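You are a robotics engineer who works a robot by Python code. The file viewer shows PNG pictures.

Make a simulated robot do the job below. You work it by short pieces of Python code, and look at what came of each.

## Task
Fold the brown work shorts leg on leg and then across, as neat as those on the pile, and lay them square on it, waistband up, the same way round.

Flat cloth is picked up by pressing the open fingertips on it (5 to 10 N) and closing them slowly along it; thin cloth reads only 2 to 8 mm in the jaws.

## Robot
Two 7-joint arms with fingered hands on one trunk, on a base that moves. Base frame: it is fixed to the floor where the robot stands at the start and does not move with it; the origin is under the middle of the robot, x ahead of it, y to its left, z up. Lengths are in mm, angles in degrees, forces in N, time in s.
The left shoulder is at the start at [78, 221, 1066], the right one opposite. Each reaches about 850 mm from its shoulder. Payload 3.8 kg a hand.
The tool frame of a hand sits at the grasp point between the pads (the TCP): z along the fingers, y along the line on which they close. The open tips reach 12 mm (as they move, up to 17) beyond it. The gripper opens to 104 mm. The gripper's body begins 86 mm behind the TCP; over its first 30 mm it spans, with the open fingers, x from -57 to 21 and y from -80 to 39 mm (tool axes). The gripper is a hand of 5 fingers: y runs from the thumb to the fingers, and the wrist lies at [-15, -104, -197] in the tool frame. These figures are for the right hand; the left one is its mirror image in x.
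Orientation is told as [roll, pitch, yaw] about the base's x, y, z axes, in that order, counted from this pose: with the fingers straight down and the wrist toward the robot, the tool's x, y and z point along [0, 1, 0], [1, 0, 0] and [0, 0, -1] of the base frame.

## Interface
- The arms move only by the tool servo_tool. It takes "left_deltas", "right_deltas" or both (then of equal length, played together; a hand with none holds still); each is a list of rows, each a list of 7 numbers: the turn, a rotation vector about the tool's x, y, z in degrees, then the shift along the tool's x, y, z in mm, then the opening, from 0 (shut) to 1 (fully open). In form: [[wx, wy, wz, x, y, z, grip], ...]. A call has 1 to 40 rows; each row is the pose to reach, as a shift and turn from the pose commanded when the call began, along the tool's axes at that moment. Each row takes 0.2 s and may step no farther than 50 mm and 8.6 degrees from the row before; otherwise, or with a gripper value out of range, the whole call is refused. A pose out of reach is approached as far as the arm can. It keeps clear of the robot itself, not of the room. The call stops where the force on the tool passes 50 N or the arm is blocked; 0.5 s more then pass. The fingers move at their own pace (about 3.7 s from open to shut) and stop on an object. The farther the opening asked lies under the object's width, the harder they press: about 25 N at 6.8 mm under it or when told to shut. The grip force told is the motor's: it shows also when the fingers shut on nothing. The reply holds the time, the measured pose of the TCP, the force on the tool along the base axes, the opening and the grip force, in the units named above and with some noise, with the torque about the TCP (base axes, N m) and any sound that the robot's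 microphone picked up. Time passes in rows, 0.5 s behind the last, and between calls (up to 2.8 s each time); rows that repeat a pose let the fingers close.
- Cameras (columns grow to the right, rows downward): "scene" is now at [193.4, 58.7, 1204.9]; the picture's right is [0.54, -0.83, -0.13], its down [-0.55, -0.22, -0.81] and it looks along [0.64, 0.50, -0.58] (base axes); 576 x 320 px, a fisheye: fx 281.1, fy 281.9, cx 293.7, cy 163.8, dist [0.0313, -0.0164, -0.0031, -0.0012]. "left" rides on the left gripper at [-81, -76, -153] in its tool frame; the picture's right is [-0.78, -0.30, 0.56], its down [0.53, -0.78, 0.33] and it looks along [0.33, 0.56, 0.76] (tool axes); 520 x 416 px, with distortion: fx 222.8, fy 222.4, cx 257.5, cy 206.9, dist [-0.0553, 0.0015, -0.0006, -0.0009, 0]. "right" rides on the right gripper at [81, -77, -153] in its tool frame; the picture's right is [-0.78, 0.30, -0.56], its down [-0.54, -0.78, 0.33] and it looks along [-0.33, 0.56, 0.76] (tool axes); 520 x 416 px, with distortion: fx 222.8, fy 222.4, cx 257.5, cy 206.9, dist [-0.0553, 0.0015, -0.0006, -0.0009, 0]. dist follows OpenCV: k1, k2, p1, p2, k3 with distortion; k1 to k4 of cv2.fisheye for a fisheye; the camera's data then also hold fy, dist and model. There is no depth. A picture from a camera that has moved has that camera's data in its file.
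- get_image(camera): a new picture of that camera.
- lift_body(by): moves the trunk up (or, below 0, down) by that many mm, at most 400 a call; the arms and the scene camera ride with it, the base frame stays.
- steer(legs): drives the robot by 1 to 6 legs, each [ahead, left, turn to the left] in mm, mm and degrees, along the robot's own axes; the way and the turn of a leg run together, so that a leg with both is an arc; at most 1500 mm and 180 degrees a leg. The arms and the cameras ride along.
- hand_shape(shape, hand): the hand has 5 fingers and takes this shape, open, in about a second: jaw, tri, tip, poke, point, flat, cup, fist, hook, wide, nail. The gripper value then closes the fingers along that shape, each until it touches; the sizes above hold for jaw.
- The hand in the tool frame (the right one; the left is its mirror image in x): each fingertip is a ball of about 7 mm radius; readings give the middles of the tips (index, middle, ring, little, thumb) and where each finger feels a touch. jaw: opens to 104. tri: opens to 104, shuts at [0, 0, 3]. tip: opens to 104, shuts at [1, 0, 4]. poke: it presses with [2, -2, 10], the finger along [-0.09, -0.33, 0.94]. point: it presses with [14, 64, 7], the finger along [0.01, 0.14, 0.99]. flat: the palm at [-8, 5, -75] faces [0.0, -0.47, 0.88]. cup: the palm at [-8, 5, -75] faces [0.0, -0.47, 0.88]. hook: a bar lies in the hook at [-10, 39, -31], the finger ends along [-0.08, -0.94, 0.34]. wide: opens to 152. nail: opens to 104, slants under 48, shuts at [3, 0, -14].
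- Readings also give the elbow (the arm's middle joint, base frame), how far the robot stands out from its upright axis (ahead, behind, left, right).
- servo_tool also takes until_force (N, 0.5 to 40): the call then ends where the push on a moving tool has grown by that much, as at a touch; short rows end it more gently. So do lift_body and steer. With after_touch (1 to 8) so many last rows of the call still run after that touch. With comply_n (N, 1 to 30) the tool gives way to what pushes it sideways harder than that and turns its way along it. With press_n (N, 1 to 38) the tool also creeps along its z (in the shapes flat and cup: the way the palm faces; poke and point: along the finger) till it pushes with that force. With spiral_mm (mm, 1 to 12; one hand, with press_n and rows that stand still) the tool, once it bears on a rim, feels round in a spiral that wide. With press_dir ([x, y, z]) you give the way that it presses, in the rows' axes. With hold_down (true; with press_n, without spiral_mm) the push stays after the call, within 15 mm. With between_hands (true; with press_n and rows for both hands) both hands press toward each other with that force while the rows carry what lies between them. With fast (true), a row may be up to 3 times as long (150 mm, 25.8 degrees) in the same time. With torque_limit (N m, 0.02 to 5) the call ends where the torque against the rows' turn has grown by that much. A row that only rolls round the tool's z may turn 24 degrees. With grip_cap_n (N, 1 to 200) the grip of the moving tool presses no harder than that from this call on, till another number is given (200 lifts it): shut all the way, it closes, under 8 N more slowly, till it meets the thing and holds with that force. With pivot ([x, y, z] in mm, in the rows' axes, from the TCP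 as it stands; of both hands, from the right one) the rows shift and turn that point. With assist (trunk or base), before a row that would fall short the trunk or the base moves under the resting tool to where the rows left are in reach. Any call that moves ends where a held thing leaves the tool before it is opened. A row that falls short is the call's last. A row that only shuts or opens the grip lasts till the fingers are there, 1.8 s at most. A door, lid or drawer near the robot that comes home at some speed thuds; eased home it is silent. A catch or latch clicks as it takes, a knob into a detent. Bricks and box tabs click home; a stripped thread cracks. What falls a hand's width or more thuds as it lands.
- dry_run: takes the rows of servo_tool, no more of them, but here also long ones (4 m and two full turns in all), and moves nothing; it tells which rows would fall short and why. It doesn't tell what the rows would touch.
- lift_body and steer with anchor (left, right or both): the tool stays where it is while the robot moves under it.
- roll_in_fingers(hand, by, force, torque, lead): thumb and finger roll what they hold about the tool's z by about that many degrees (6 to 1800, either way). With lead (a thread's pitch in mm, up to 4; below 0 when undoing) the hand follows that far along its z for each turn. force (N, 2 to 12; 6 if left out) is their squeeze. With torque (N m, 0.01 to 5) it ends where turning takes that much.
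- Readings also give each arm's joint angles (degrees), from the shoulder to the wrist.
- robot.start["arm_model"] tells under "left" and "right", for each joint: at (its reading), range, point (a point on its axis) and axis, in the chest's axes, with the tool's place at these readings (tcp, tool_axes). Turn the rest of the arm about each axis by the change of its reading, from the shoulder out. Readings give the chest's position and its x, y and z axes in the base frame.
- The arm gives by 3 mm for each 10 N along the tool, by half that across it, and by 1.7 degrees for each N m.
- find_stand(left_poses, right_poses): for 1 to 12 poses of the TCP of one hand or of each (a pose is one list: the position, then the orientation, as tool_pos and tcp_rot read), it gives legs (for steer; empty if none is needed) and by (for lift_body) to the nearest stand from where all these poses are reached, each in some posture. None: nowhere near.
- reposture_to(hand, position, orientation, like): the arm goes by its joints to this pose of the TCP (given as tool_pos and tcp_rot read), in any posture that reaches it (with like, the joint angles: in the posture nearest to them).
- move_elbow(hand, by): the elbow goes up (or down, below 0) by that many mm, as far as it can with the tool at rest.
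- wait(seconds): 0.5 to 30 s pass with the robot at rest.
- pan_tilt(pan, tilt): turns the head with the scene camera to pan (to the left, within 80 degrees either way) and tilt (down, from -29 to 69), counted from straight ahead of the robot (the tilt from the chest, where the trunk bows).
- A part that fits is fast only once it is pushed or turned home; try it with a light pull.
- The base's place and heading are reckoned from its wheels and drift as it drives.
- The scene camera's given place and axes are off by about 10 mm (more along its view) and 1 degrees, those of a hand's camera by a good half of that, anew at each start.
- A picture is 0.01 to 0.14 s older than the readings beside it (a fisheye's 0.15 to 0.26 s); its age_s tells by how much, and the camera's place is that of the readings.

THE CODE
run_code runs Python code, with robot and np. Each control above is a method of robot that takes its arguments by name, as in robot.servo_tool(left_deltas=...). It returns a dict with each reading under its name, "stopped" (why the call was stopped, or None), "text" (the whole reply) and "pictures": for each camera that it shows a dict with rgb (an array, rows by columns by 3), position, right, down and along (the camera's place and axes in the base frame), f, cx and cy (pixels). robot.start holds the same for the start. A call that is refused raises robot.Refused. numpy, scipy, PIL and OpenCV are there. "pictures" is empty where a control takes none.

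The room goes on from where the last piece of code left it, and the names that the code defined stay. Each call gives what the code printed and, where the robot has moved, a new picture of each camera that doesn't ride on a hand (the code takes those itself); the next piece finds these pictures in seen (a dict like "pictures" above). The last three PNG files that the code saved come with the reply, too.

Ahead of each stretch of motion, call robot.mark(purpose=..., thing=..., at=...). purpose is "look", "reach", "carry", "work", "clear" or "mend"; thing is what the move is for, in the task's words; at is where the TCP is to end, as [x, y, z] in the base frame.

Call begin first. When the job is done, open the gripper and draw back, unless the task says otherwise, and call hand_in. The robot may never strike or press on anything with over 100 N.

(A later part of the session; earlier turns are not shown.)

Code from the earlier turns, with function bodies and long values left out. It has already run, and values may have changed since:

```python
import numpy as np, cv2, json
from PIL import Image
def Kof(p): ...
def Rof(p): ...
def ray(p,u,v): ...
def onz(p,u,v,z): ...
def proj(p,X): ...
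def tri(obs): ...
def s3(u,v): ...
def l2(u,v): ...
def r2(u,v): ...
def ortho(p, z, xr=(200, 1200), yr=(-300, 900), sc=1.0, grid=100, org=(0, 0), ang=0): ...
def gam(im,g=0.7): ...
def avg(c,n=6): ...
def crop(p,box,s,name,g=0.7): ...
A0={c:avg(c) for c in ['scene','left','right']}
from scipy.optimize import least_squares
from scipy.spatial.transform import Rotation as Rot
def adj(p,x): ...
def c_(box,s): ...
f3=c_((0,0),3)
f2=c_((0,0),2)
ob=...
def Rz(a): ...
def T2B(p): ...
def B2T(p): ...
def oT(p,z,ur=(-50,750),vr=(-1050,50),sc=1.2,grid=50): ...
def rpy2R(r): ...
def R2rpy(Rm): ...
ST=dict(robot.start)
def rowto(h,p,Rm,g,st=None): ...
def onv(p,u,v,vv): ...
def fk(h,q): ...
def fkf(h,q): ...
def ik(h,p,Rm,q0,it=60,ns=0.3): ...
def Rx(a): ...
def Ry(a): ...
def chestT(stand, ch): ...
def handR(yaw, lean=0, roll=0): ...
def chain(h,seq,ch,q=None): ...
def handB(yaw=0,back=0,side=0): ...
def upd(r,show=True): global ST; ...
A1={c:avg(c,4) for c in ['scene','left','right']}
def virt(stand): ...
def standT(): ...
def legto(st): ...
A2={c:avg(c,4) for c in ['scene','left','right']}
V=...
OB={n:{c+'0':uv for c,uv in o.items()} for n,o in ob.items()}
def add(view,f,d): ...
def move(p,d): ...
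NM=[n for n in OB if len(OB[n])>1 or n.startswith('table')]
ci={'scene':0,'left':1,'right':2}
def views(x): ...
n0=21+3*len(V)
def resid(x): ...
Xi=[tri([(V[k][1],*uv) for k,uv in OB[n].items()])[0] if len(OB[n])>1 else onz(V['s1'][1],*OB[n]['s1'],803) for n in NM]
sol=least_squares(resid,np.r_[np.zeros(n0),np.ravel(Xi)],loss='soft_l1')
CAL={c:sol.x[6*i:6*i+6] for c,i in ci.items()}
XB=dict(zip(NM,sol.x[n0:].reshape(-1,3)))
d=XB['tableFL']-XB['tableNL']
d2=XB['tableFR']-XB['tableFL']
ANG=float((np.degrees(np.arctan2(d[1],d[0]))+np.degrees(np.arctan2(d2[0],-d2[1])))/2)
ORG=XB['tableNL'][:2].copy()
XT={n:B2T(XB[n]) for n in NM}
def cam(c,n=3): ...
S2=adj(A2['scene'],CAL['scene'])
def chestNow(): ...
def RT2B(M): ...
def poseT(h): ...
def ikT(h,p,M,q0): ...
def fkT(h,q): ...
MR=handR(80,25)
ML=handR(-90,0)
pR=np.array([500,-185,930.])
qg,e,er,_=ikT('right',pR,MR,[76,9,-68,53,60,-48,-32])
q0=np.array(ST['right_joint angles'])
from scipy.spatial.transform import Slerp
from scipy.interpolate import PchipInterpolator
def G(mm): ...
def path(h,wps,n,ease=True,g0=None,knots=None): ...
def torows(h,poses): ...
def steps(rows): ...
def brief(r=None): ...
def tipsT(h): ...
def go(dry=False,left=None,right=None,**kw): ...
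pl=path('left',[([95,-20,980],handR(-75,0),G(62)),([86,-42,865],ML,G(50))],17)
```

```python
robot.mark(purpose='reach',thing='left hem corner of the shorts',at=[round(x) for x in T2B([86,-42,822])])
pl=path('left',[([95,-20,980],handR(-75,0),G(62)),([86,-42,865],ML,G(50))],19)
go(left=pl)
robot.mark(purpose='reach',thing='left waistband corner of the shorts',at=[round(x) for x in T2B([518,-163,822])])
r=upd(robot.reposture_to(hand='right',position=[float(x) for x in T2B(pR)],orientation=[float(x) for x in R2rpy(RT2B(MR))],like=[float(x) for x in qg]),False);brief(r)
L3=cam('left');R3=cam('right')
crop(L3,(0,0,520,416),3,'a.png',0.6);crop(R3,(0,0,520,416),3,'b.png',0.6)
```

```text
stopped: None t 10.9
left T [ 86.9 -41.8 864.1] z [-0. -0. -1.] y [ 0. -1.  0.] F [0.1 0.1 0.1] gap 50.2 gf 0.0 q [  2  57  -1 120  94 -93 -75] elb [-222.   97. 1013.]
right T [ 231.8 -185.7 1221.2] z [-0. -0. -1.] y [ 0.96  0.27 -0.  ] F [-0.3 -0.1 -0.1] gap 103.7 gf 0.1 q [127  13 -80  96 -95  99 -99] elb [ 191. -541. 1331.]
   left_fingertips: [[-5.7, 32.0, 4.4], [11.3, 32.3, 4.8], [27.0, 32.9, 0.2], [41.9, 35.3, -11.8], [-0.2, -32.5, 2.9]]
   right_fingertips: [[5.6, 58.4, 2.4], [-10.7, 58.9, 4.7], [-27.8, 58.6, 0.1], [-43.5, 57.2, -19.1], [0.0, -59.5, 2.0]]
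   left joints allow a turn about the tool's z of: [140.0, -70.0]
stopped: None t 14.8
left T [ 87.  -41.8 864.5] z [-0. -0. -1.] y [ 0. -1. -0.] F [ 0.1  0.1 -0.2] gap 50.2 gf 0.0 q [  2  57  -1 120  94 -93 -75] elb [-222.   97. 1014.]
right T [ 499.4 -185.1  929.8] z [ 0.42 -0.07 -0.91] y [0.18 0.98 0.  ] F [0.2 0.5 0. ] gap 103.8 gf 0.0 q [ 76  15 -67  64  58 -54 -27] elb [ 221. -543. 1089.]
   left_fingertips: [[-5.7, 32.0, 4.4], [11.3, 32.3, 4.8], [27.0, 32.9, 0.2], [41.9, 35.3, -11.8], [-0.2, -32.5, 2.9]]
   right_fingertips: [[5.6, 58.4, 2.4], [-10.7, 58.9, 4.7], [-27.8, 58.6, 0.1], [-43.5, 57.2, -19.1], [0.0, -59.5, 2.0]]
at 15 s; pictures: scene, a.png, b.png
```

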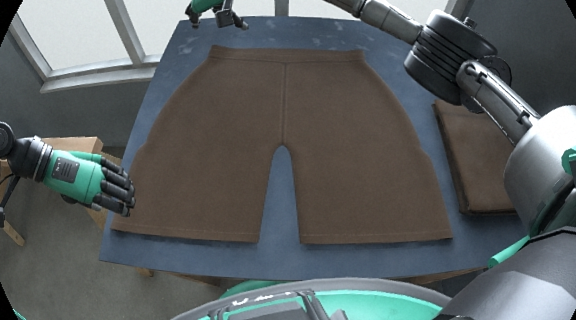

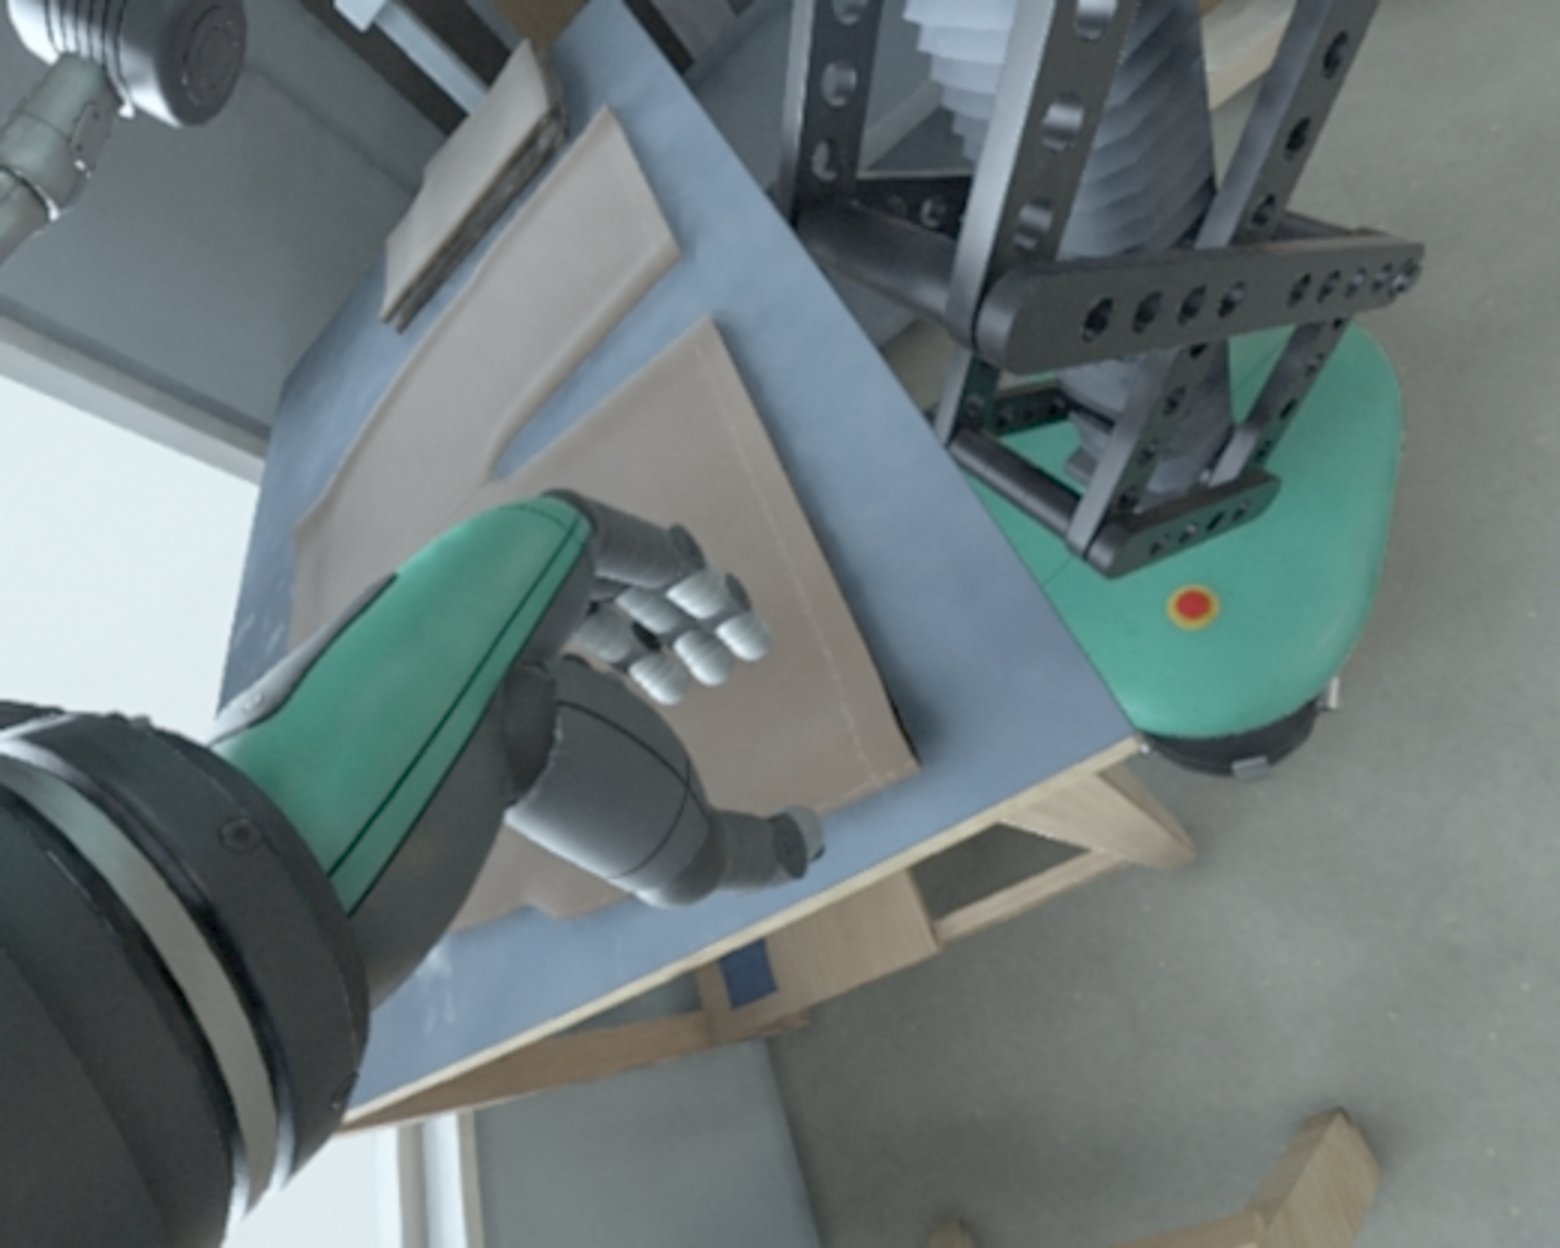

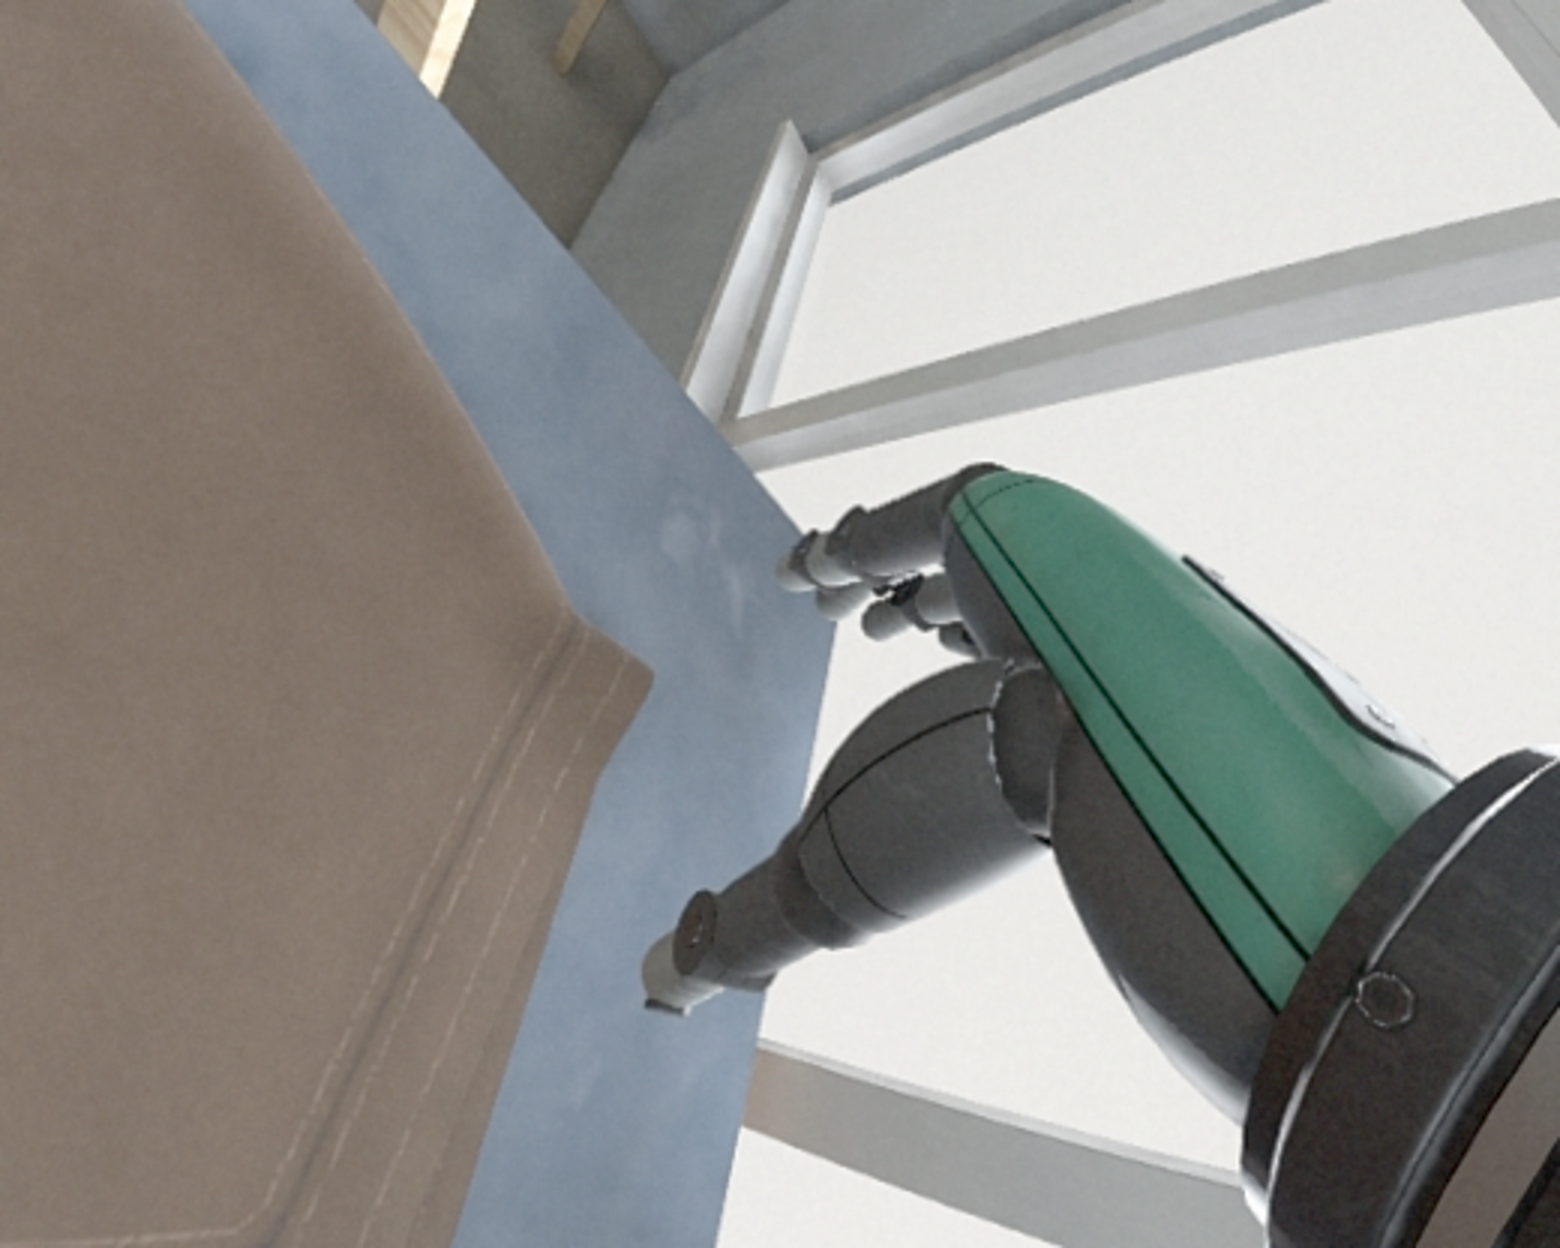

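```python
rawL3=avg('left',3);rawR3=avg('right',3)
def tipsB(h): return np.array([T2B(x) for x in tipsT(h)])
for h,raw in(('left',rawL3),('right',rawR3)):
    print(h,'raw',((proj(raw,tipsB(h))+.5)*3).round().tolist(),'\n cal',((proj(adj(raw,CAL[h]),tipsB(h))+.5)*3).round().tolist())
V['l3']=('left',rawL3,1);V['r3']=('right',rawR3,1)
add('l3',f3,{'hemLout':(920,768),'hemLin':(712,317),'hemRin':(681,251),'hemRout':(609,105),'tableNL':(1141,733),'tableFR':(283,386),'waistR':(295,525),'pileFL':(382,319),'pileFR':(385,240),'pileNR':(528,40)})
add('r3',f3,{'waistL':(654,676),'tableFL':(840,560)}); del OB['tableFL']['r3']
TIP=[('l3',tipsB('left')[[0,1,2,4]],[f3(743,635),f3(708,661),f3(664,683),f3(801,835)]),('r3',tipsB('right')[[0,1,2,4]],[f3(793,570),f3(835,600),f3(880,622),f3(668,965)])]
def bundle():
    global n0,NM,sol,CAL,XB,XT
    n0=21+3*len(V); NM=[n for n in OB if len(OB[n])>1 or n.startswith('table')]
    def res(x):
        r=list(resid(x))
        for k,Xs,uvs in TIP:
            c,p,g=V[k]; q=adj(p,x[6*ci[c]:6*ci[c]+6]); r+=list(((proj(q,Xs)-np.array(uvs))/0.7).ravel())
        return np.array(r)
    sol=least_squares(res,np.r_[np.zeros(n0),np.ravel([XB[n] for n in NM])],loss='soft_l1')
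    print(sol.x[:18].reshape(3,6).round(2),sol.x[18:21].round(2),sol.x[21:n0].reshape(-1,3).round(1).tolist(),np.abs(sol.fun).max(),np.sqrt(np.mean(sol.fun**2)))
    CAL={c:sol.x[6*i:6*i+6] for c,i in ci.items()}
    XB=dict(zip(NM,sol.x[n0:].reshape(-1,3)));XT={n:B2T(XB[n]) for n in NM}
    for n in NM: print(n,XT[n].round(1))
bundle()
L3=adj(rawL3,CAL['left']);R3=adj(rawR3,CAL['right'])
def pT(p,uv,z): return B2T(onz(p,*uv,z))
print('hem corner by left cam',pT(L3,f3(920,768),XT['hemLout'][2]),'table corner',pT(L3,f3(1141,733),XT['tableNL'][2]))
print('waist corner by right cam',pT(R3,f3(654,676),XT['waistL'][2]),pT(R3,f3(575,612),XT['waistL'][2]-3))
a=gam(oT(L3,XT['hemLout'][2]-2,ur=(0,200),vr=(-170,30),sc=4,grid=20));b=gam(oT(R3,XT['waistL'][2]-3,ur=(400,600),vr=(-280,-80),sc=4,grid=20))
Image.fromarray(np.hstack([a,b])).save('a.png')
```

```text
left raw [[764.0, 649.0], [723.0, 677.0], [677.0, 696.0], [616.0, 704.0], [817.0, 859.0]] 
 cal [[764.0, 642.0], [726.0, 669.0], [683.0, 687.0], [625.0, 694.0], [813.0, 836.0]]
right raw [[813.0, 583.0], [846.0, 611.0], [891.0, 634.0], [965.0, 644.0], [698.0, 970.0]] 
 cal [[802.0, 577.0], [837.0, 607.0], [885.0, 631.0], [963.0, 641.0], [678.0, 995.0]]
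[[ -6.78   1.34  -4.91  -0.05   0.13   0.44]
 [  6.     3.03 -11.25   0.1    0.13  -0.12]
 [  3.59   2.01   8.5    0.47  -0.5   -0.18]] [-0.82 -1.51  0.22] [[-0.5, 0.0, 0.4], [-1.1, 0.2, 6.5], [1.0, -0.1, -0.6], [-0.1, 0.1, 0.9], [0.6, -0.2, -0.4], [0.1, 0.2, -1.5], [-0.6, -0.1, 4.1], [1.3, 2.0, -2.0], [1.2, -0.3, 0.8], [-2.4, -1.3, -7.0]] 4.248945116955757 0.9411798457642503
hemRout [  57.6 -651.7  826.8]
hemRin [  57.8 -372.3  822.7]
hemLin [  59.  -301.7  819.5]
hemLout [ 58.6 -21.5 824.9]
crotch [ 247.9 -336.2  821. ]
waistR [ 538.9 -531.5  828. ]
tableNL [ -1.2  -2.4 816.7]
tableFR [ 701.7 -982.   816.7]
pileFL [ 369.3 -680.9  843.9]
pileFR [ 367.7 -865.1  849. ]
pileNL [ 105.8 -688.   847.2]
pileNLlow [ 107.4 -677.5  830.3]
pileNR [ 105.5 -960.2  847.3]
notch [ 247.6 -621.1  825.9]
tableFL [697.   -1.9 816.7]
waistL [ 539.4 -144.7  832.9]
tableNR [   1.4 -981.   816.7]
saw1 [331.2 187.4 721.5]
saw2 [247.1 189.1 715.4]
hem corner by left cam [ 57.48161819 -20.3797911  824.92903359] table corner [ -2.28013732  -1.48461323 816.68012805]
waist corner by right cam [ 549.21344018 -141.04341569  832.92477811] [ 502.43563326 -135.1995492   829.92477811]
at 15 s; pictures: a.png
```

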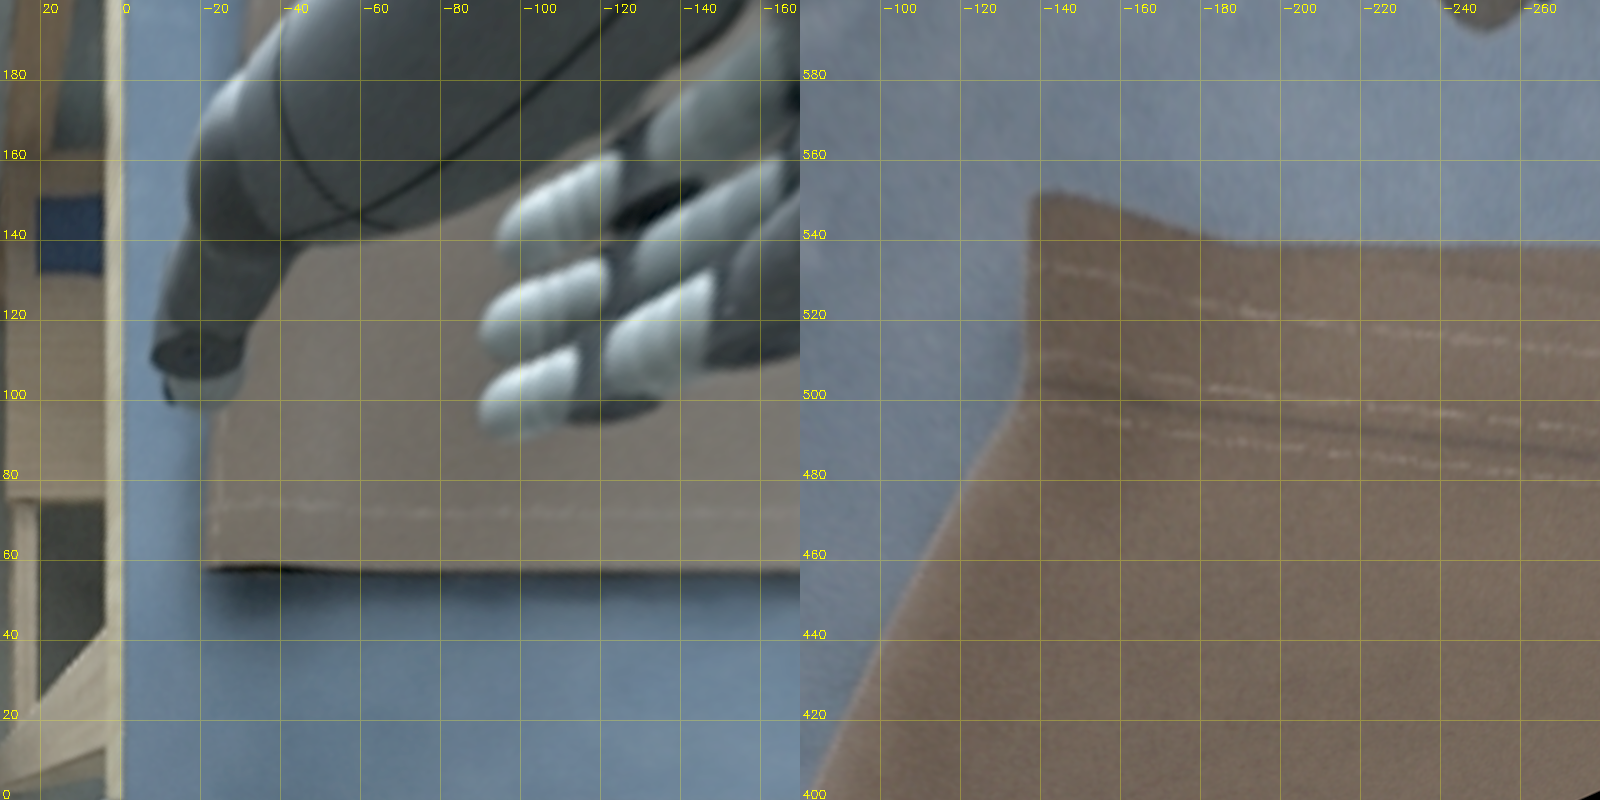

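```python
robot.mark(purpose='reach',thing='left hem and waistband corners of the shorts',at=[round(x) for x in T2B([513,-161,824])])
pl=path('left',[([85,-44,836],ML,G(50))],10,g0=G(50))
pr=path('right',[([508,-166,870],MR,G(56)),([511,-161,838],MR,G(50))],10,g0=1.0,knots=[0.7,1])
go(left=pl,right=pr)
print(tipsT('left').round(),tipsT('right').round())
hold=lambda g,n:[[0,0,0,0,0,0,g]]*n
r=upd(robot.servo_tool(left_deltas=hold(G(50),7),right_deltas=hold(G(50),7),press_n=6),False);brief(r)
print(tipsT('left').round(1),tipsT('right').round(1))
def hands(g=0.6,box=(110,110,410,390),s=3):
    global Lc,Rc
    Lc=cam('left',2);Rc=cam('right',2)
    a=Image.fromarray(np.hstack([gam(p['rgb'],g)[box[1]:box[3],box[0]:box[2]] for p in (Lc,Rc)]))
    a.resize((a.width*s,a.height*s),Image.BICUBIC).save('a.png')
hands()
```

```text
stopped: None t 17.3
left T [ 84.5 -44.3 836.2] z [-0.  0. -1.] y [ 0. -1. -0.] F [ 0.1 -0.   0.1] gap 50.2 gf 0.0 q [  0  55  -3 118  91 -90 -78] elb [-226.   91. 1007.]
right T [ 511.3 -160.8  839.1] z [ 0.42 -0.07 -0.91] y [0.18 0.98 0.01] F [ 0.5 -0.1  2.5] gap 49.0 gf 0.0 q [ 72   4 -68  44  58 -42 -36] elb [ 202. -492. 1064.]
   left_fingertips: [[-5.7, 32.0, 4.4], [11.3, 32.3, 4.8], [27.0, 32.9, 0.2], [41.9, 35.3, -11.8], [-0.2, -32.5, 2.9]]
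   right_fingertips: [[4.9, 30.0, 4.7], [-11.6, 32.3, 4.4], [-27.2, 33.3, -0.2], [-42.1, 35.2, -12.3], [0.0, -31.4, 2.6]]
   right_touch: [[9.5, 31.9, 12.1], -, -, -, -]
   left joints allow a turn about the tool's z of: [140.0, -80.0]
   right joints allow a turn about the tool's z of: [90.0, -10.0]
[[ 79. -76. 832.]
 [ 96. -77. 831.]
 [112. -77. 836.]
 [126. -80. 848.]
 [ 84. -12. 833.]] [[ 514. -131.  833.]
 [ 529. -131.  840.]
 [ 541. -132.  851.]
 [ 550. -132.  868.]
 [ 507. -192.  837.]]
stopped: None t 19.0
left T [ 83.6 -44.5 830.2] z [-0.   -0.01 -1.  ] y [ 0.   -1.    0.01] F [ 0.  -0.2  5.5] gap 50.2 gf 0.1 q [  0  55  -3 118  91 -90 -78] elb [-228.   90. 1005.]
right T [ 512.2 -161.2  839.3] z [ 0.42 -0.06 -0.9 ] y [0.17 0.98 0.01] F [-1.7 -1.5  6.7] gap 50.2 gf 0.0 q [ 72   4 -67  44  58 -41 -37] elb [ 202. -491. 1064.]
   left_mean force: [-0.08, -0.15, 3.22]
   left_fingertips: [[-5.7, 32.0, 4.4], [11.3, 32.3, 4.8], [27.0, 32.9, 0.2], [41.9, 35.3, -11.8], [-0.2, -32.5, 2.9]]
   right_mean force: [-0.41, -1.36, 5.14]
   right_fingertips: [[6.1, 32.2, 4.0], [-11.6, 32.3, 4.4], [-27.2, 33.3, -0.2], [-42.1, 35.2, -12.3], [0.0, -33.1, 3.0]]
   right_touch: [[10.4, 34.0, 11.9], -, -, -, -]
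   left joints allow a turn about the tool's z of: [140.0, -80.0]
   right joints allow a turn about the tool's z of: [90.0, -10.0]
[[ 78.  -76.5 826. ]
 [ 95.  -76.8 825.5]
 [110.7 -77.3 830.1]
 [125.6 -79.6 842.1]
 [ 83.3 -12.  827.1]] [[ 514.1 -128.8  833.4]
 [ 530.  -131.6  840.6]
 [ 542.1 -132.8  851.4]
 [ 550.6 -132.6  868.7]
 [ 507.7 -194.   836.2]]
at 19 s; pictures: scene, a.png
```

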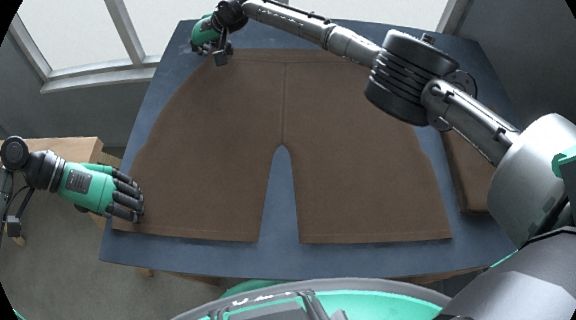

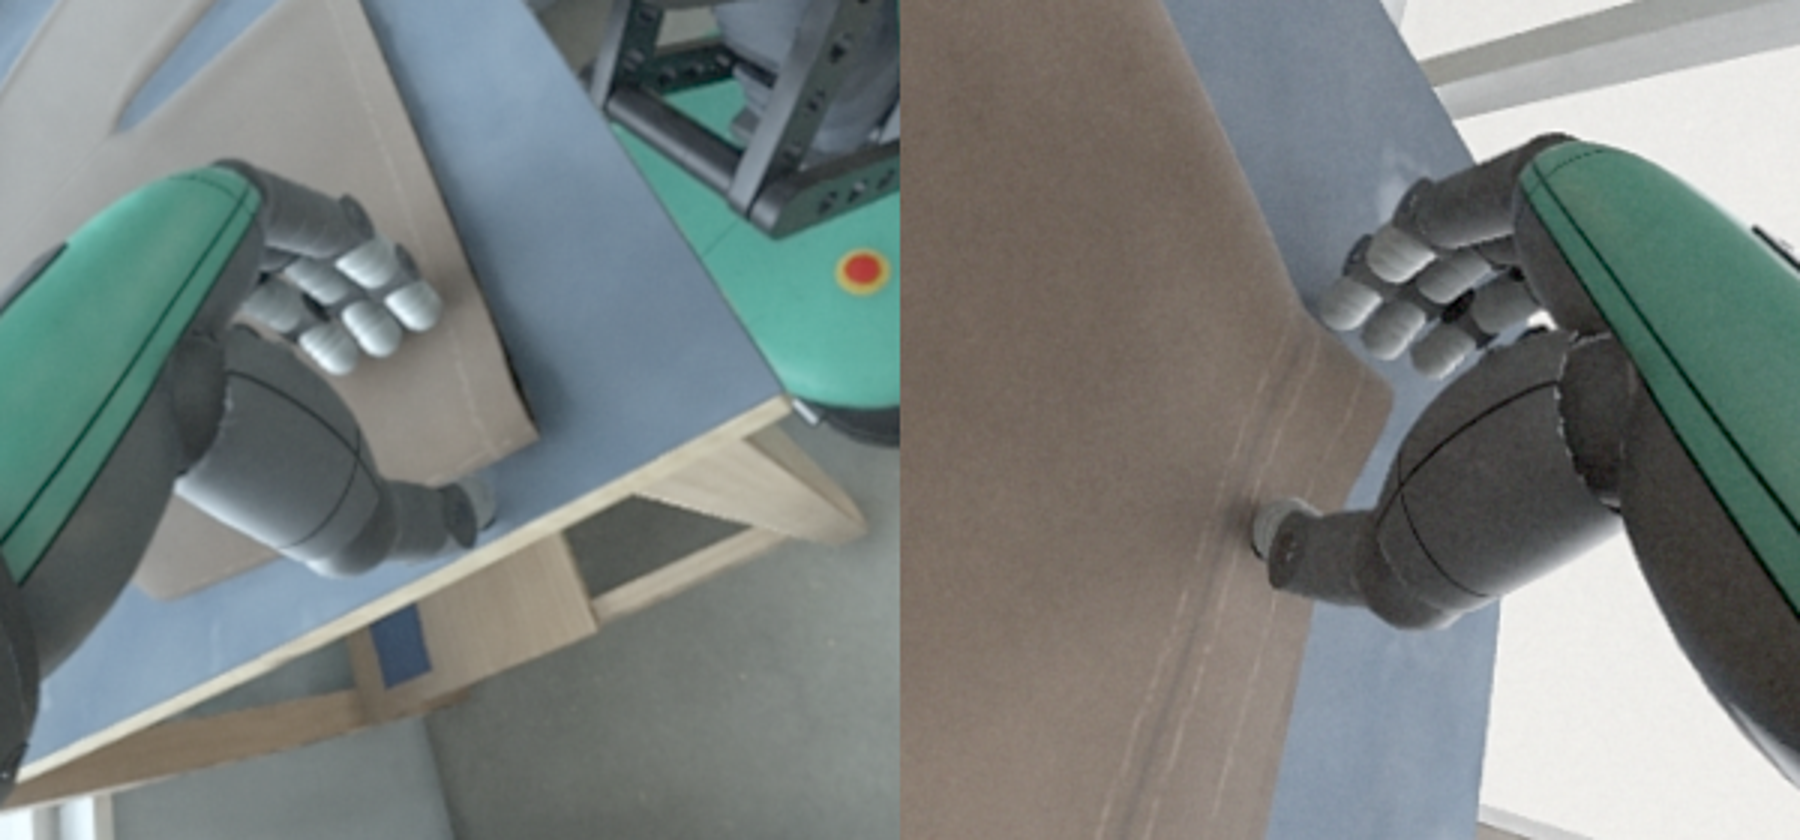

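```python
robot.mark(purpose='reach',thing='left hem and waistband corners of the shorts',at=[round(x) for x in T2B([508,-184,838])])
gaps=list(np.linspace(46,4,13))+[0,0,0,0]
lr=[];rr=[]
pr0,Mr0=poseT('right')
for i,g in enumerate(gaps):
    s=(50-max(g,4))/2
    lr.append([0,0,0,0,s*0.9,0,G(g)])
    a=min(1,(i+1)/3)*2.5
    rv=Rot.from_matrix(Mr0.T@Rx(a)@Mr0).as_rotvec(degrees=True)
    rr.append([*map(float,rv),0,-s*0.9,0,G(g)])
r=upd(robot.servo_tool(left_deltas=lr,right_deltas=rr,press_n=6),False);brief(r)
print(tipsT('left').round(1),tipsT('right').round(1))
hands()
```

```text
stopped: None t 23.0
left T [ 83.8 -65.2 830.2] z [-0. -0. -1.] y [-0.01 -1.    0.  ] F [-0.3  0.5  7.9] gap 7.9 gf 24.8 q [  0  54  -6 120  89 -89 -76] elb [-224.   87. 1000.]
right T [ 509.2 -179.9  839.3] z [ 0.42 -0.03 -0.91] y [0.17 0.98 0.05] F [0.7 2.6 6.8] gap 7.6 gf 25.3 q [ 69  10 -66  53  58 -41 -35] elb [ 204. -524. 1052.]
   left_mean force: [-0.55, 0.44, 7.16]
   left_fingertips: [[-5.1, 11.5, 3.8], [11.0, 9.1, 0.3], [28.1, 6.7, -0.3], [43.0, 9.0, -11.9], [-0.4, 0.8, -1.5]]
   right_mean force: [-0.69, 2.91, 7.34]
   right_fingertips: [[6.7, 15.5, 4.2], [-11.7, 11.5, 2.5], [-27.1, 7.5, -0.2], [-41.7, 9.3, -12.1], [2.0, 1.2, -1.3]]
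   right_touch: [[10.0, 16.2, 11.5], -, -, -, -]
   left joints allow a turn about the tool's z of: [150.0, -70.0]
   right joints allow a turn about the tool's z of: [110.0, -20.0]
[[ 78.6 -76.7 826.4]
 [ 94.8 -74.3 829.9]
 [111.9 -72.  830.5]
 [126.8 -74.4 842.1]
 [ 83.4 -66.  831.7]] [[ 507.7 -163.6  833.5]
 [ 522.7 -170.8  842.5]
 [ 534.6 -177.4  851.2]
 [ 542.9 -177.9  868.2]
 [ 507.1 -178.3  839.7]]
at 23 s; pictures: scene, a.png
```

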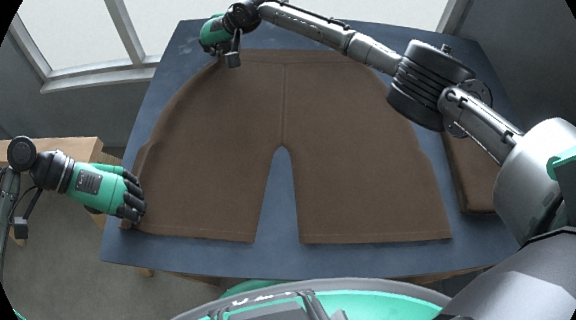

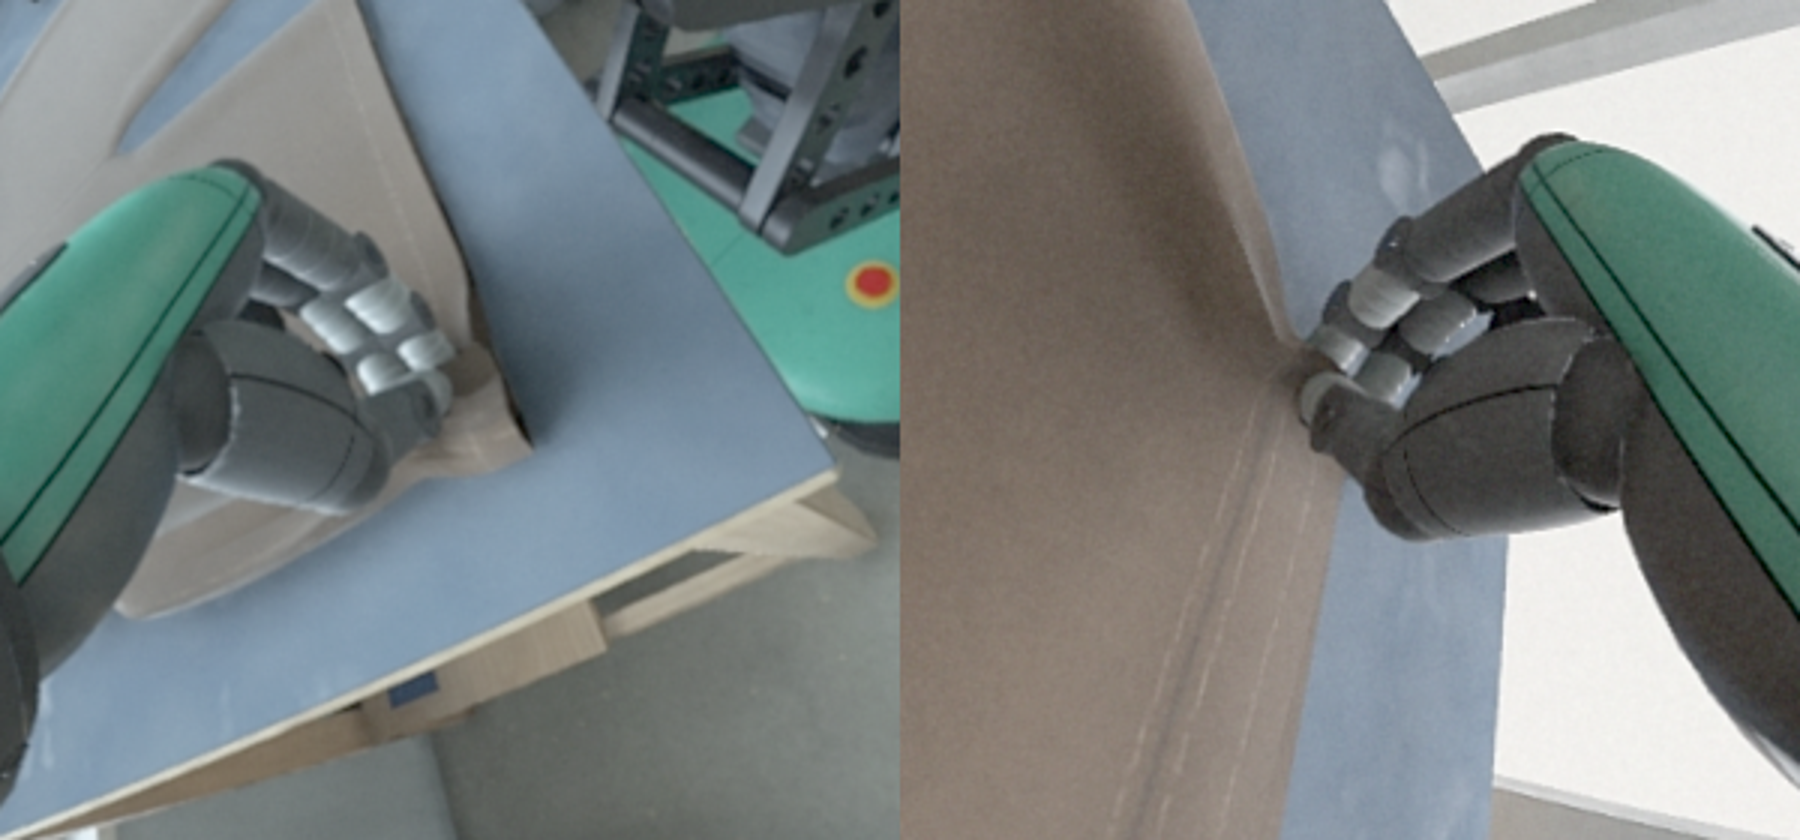

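```python
Lc=cam('left',6);Rc=cam('right',6);Sc=cam('scene',4)
crop(Lc,(190,180,310,290),10,'a.png',0.6);crop(Rc,(190,170,310,290),10,'b.png',0.5);crop(Sc,(80,0,330,260),5,'c.png',0.6)
print(r['text'])
```

```text
time: 23.0
left_tool_pos: [369.6, 596.7, 830.2]
left_tcp_rot: [0.0, -0.1, -67.6]
left_contact_force: [-0.5, 0.3, 7.9]
left_mean force: [-0.55, 0.44, 7.16]
left_ft_torque: [-0.11, 0.03, -0.02]
left_finger_gap: 7.9
left_gripper_force: 24.8
left_shape: jaw
left_fingertips: [[-5.1, 11.5, 3.8], [11.0, 9.1, 0.3], [28.1, 6.7, -0.3], [43.0, 9.0, -11.9], [-0.4, 0.8, -1.5]]
left_joint angles: [0.5, 54.0, -5.9, 120.2, 89.1, -89.1, -75.7]
left_elbow: [26.9, 617.9, 1000.1]
right_tool_pos: [806.3, 655.4, 839.3]
right_tcp_rot: [-24.8, -2.9, 102.7]
right_contact_force: [-0.4, 2.7, 6.8]
right_mean force: [-0.69, 2.91, 7.34]
right_ft_torque: [0.08, 0.03, -0.04]
right_finger_gap: 7.6
right_gripper_force: 25.3
right_shape: jaw
right_fingertips: [[6.7, 15.5, 4.2], [-11.7, 11.5, 2.5], [-27.1, 7.5, -0.2], [-41.7, 9.3, -12.1], [2.0, 1.2, -1.3]]
right_touch: [[10.0, 16.2, 11.5], -, -, -, -]
right_joint angles: [68.8, 10.3, -66.3, 52.6, 57.5, -40.9, -35.0]
right_elbow: [658.0, 219.9, 1051.9]
left joints allow a turn about the tool's z of: [150.0, -70.0]
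right joints allow a turn about the tool's z of: [110.0, -20.0]
trunk travel left (down, up): [-253.0, 204.0]
robot x, y, heading: [262.0, 225.6, 38.0]
stands out: [740.0, 330.0, 540.0, 350.0]
chest position: [265.5, 226.4, 1180.6]
chest axes: [[0.7836, 0.6117, -0.1091], [-0.6154, 0.7883, -0.0001], [0.0859, 0.0672, 0.994]]
head pan, tilt: [-15.0, 55.9]
at 23 s; pictures: a.png, b.png, c.png
```

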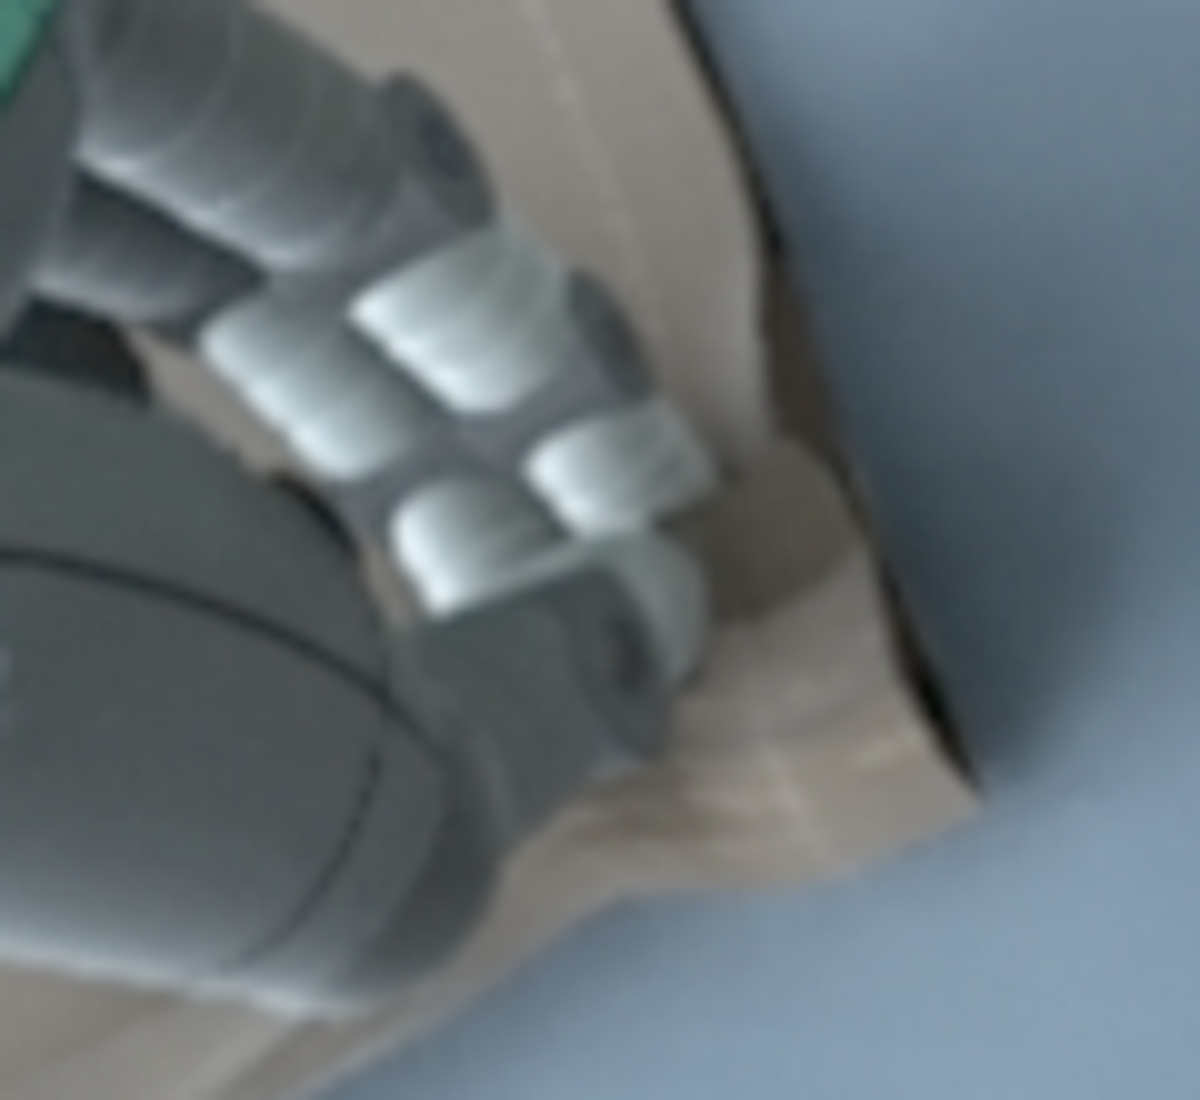

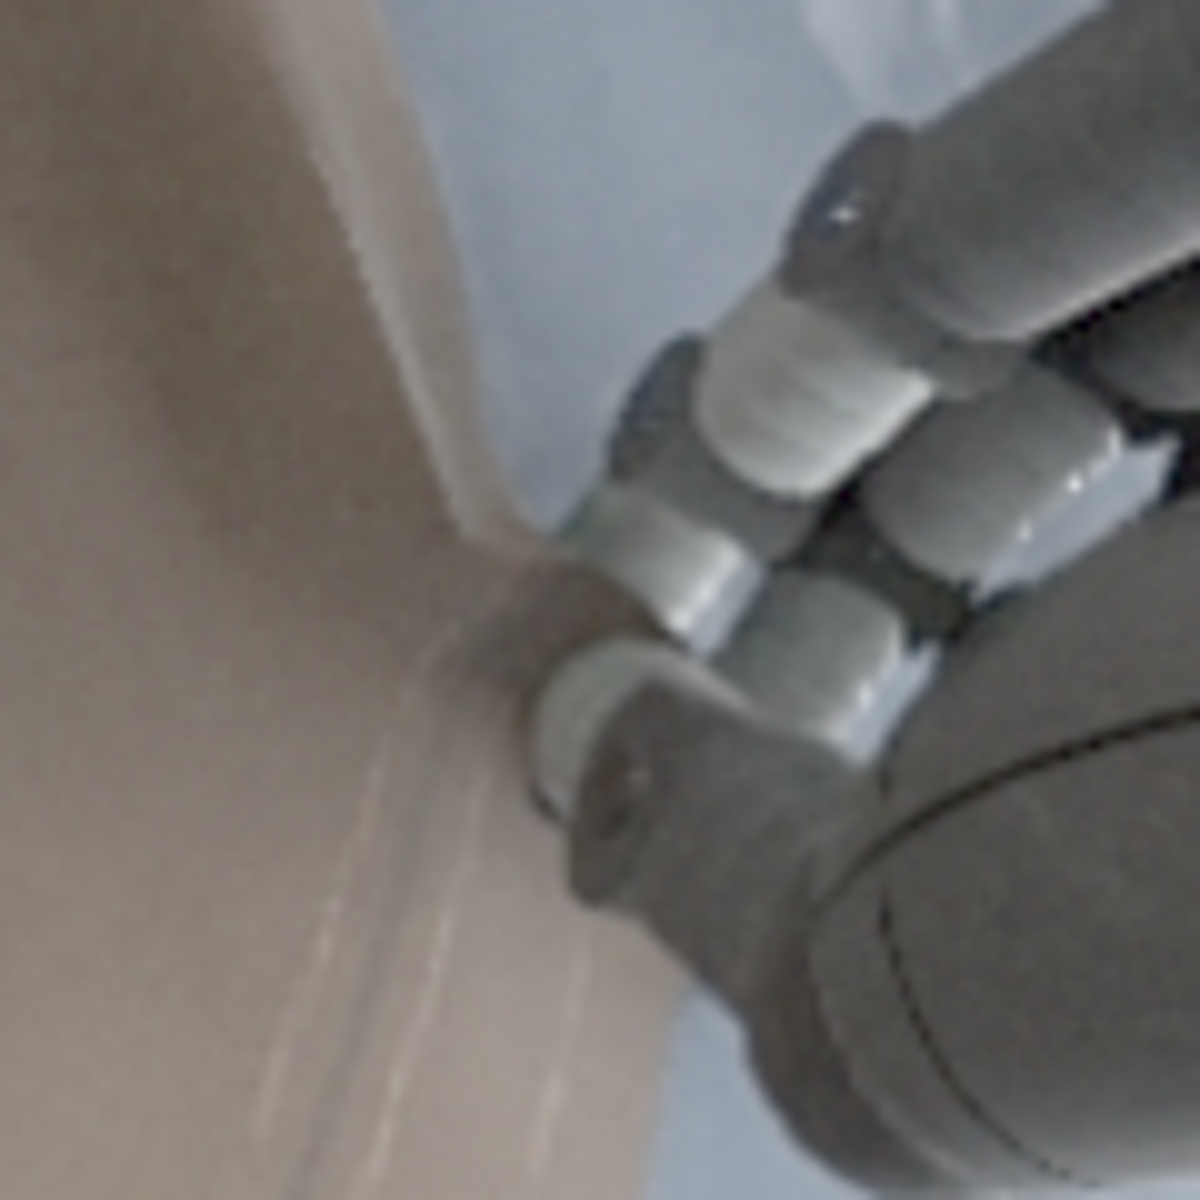

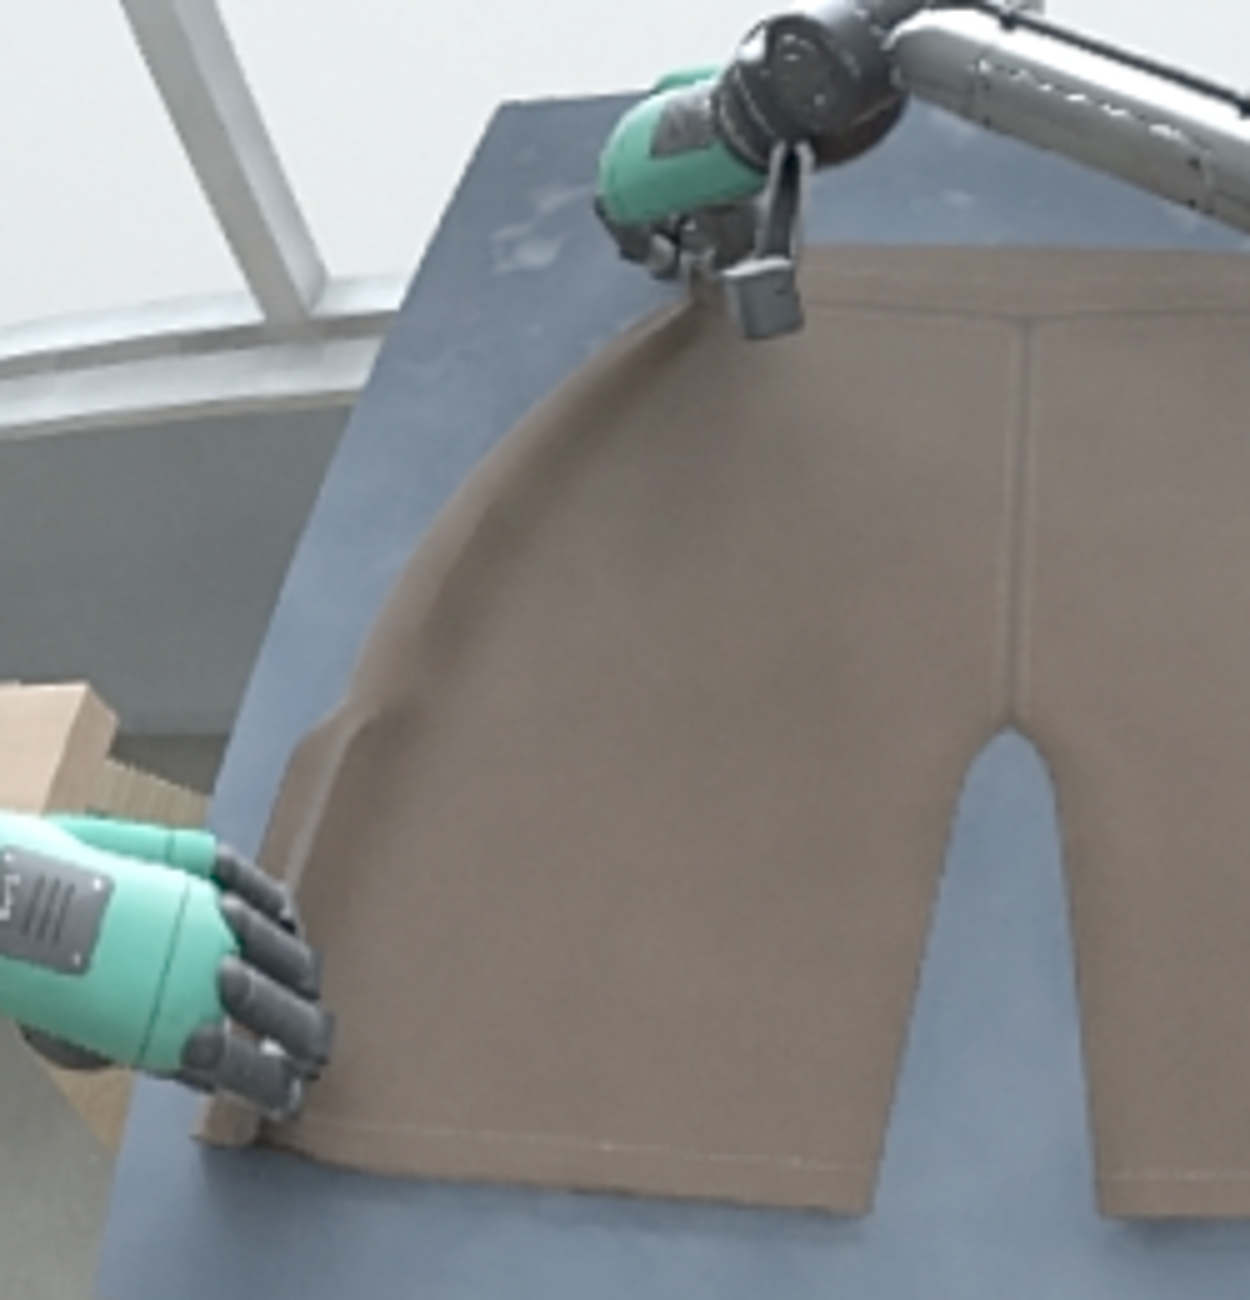

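```python
robot.mark(purpose='work',thing='fold the left leg of the shorts onto the right leg',at=[round(x) for x in T2B([86,-205,1000])])
pl=path('left',[([84,-78,868],handR(-90,0,2),0),([85,-130,940],handR(-90,0,8),0),([86,-205,1000],handR(-90,0,15),0)],14,g0=0,knots=[0.25,0.62,1])
pr=path('right',[([509,-185,858],handR(80,25,4),0),([509,-208,890],handR(81,25,7),0),([509,-240,915],handR(82,25,10),0)],14,g0=0,knots=[0.25,0.62,1])
print([round(np.linalg.norm(a[0]-b[0]),0) for a,b in zip(pl,pr)])
go(left=pl,right=pr)
hands(box=(0,0,520,416),s=2)
Sc=cam('scene',2);crop(Sc,(60,0,500,290),4,'c.png',0.6)
```

```text
[np.float64(440.0), np.float64(440.0), np.float64(439.0), np.float64(439.0), np.float64(438.0), np.float64(436.0), np.float64(435.0), np.float64(434.0), np.float64(434.0), np.float64(433.0), np.float64(433.0), np.float64(433.0), np.float64(433.0), np.float64(433.0)]
stopped: None t 26.8
left T [  86.9 -204.7  997. ] z [-0.    0.26 -0.97] y [ 0.   -0.97 -0.26] F [ 0.1  0.1 -0.4] gap 7.2 gf 25.3 q [  57   45  -44  138   92 -100  -22] elb [ -46.   90. 1053.]
right T [ 510.  -241.7  910.4] z [ 0.42  0.09 -0.91] y [0.14 0.98 0.16] F [-0.8  0.3 -0.6] gap 7.0 gf 11.3 q [ 67  27 -60  72  66 -45 -38] elb [ 207. -608. 1057.]
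   left_fingertips: [[-4.1, 12.3, 3.3], [10.0, 9.2, 2.4], [28.1, 6.7, -0.3], [43.3, 7.9, -11.7], [-0.4, 0.8, -1.5]]
   right_fingertips: [[5.7, 14.2, 4.3], [-11.1, 11.9, 4.2], [-26.9, 6.0, 0.0], [-42.6, 7.8, -11.7], [2.4, -1.0, 0.4]]
   left joints allow a turn about the tool's z of: [170.0, -10.0]
   right joints allow a turn about the tool's z of: [160.0, -50.0]
at 27 s; pictures: scene, c.png
```

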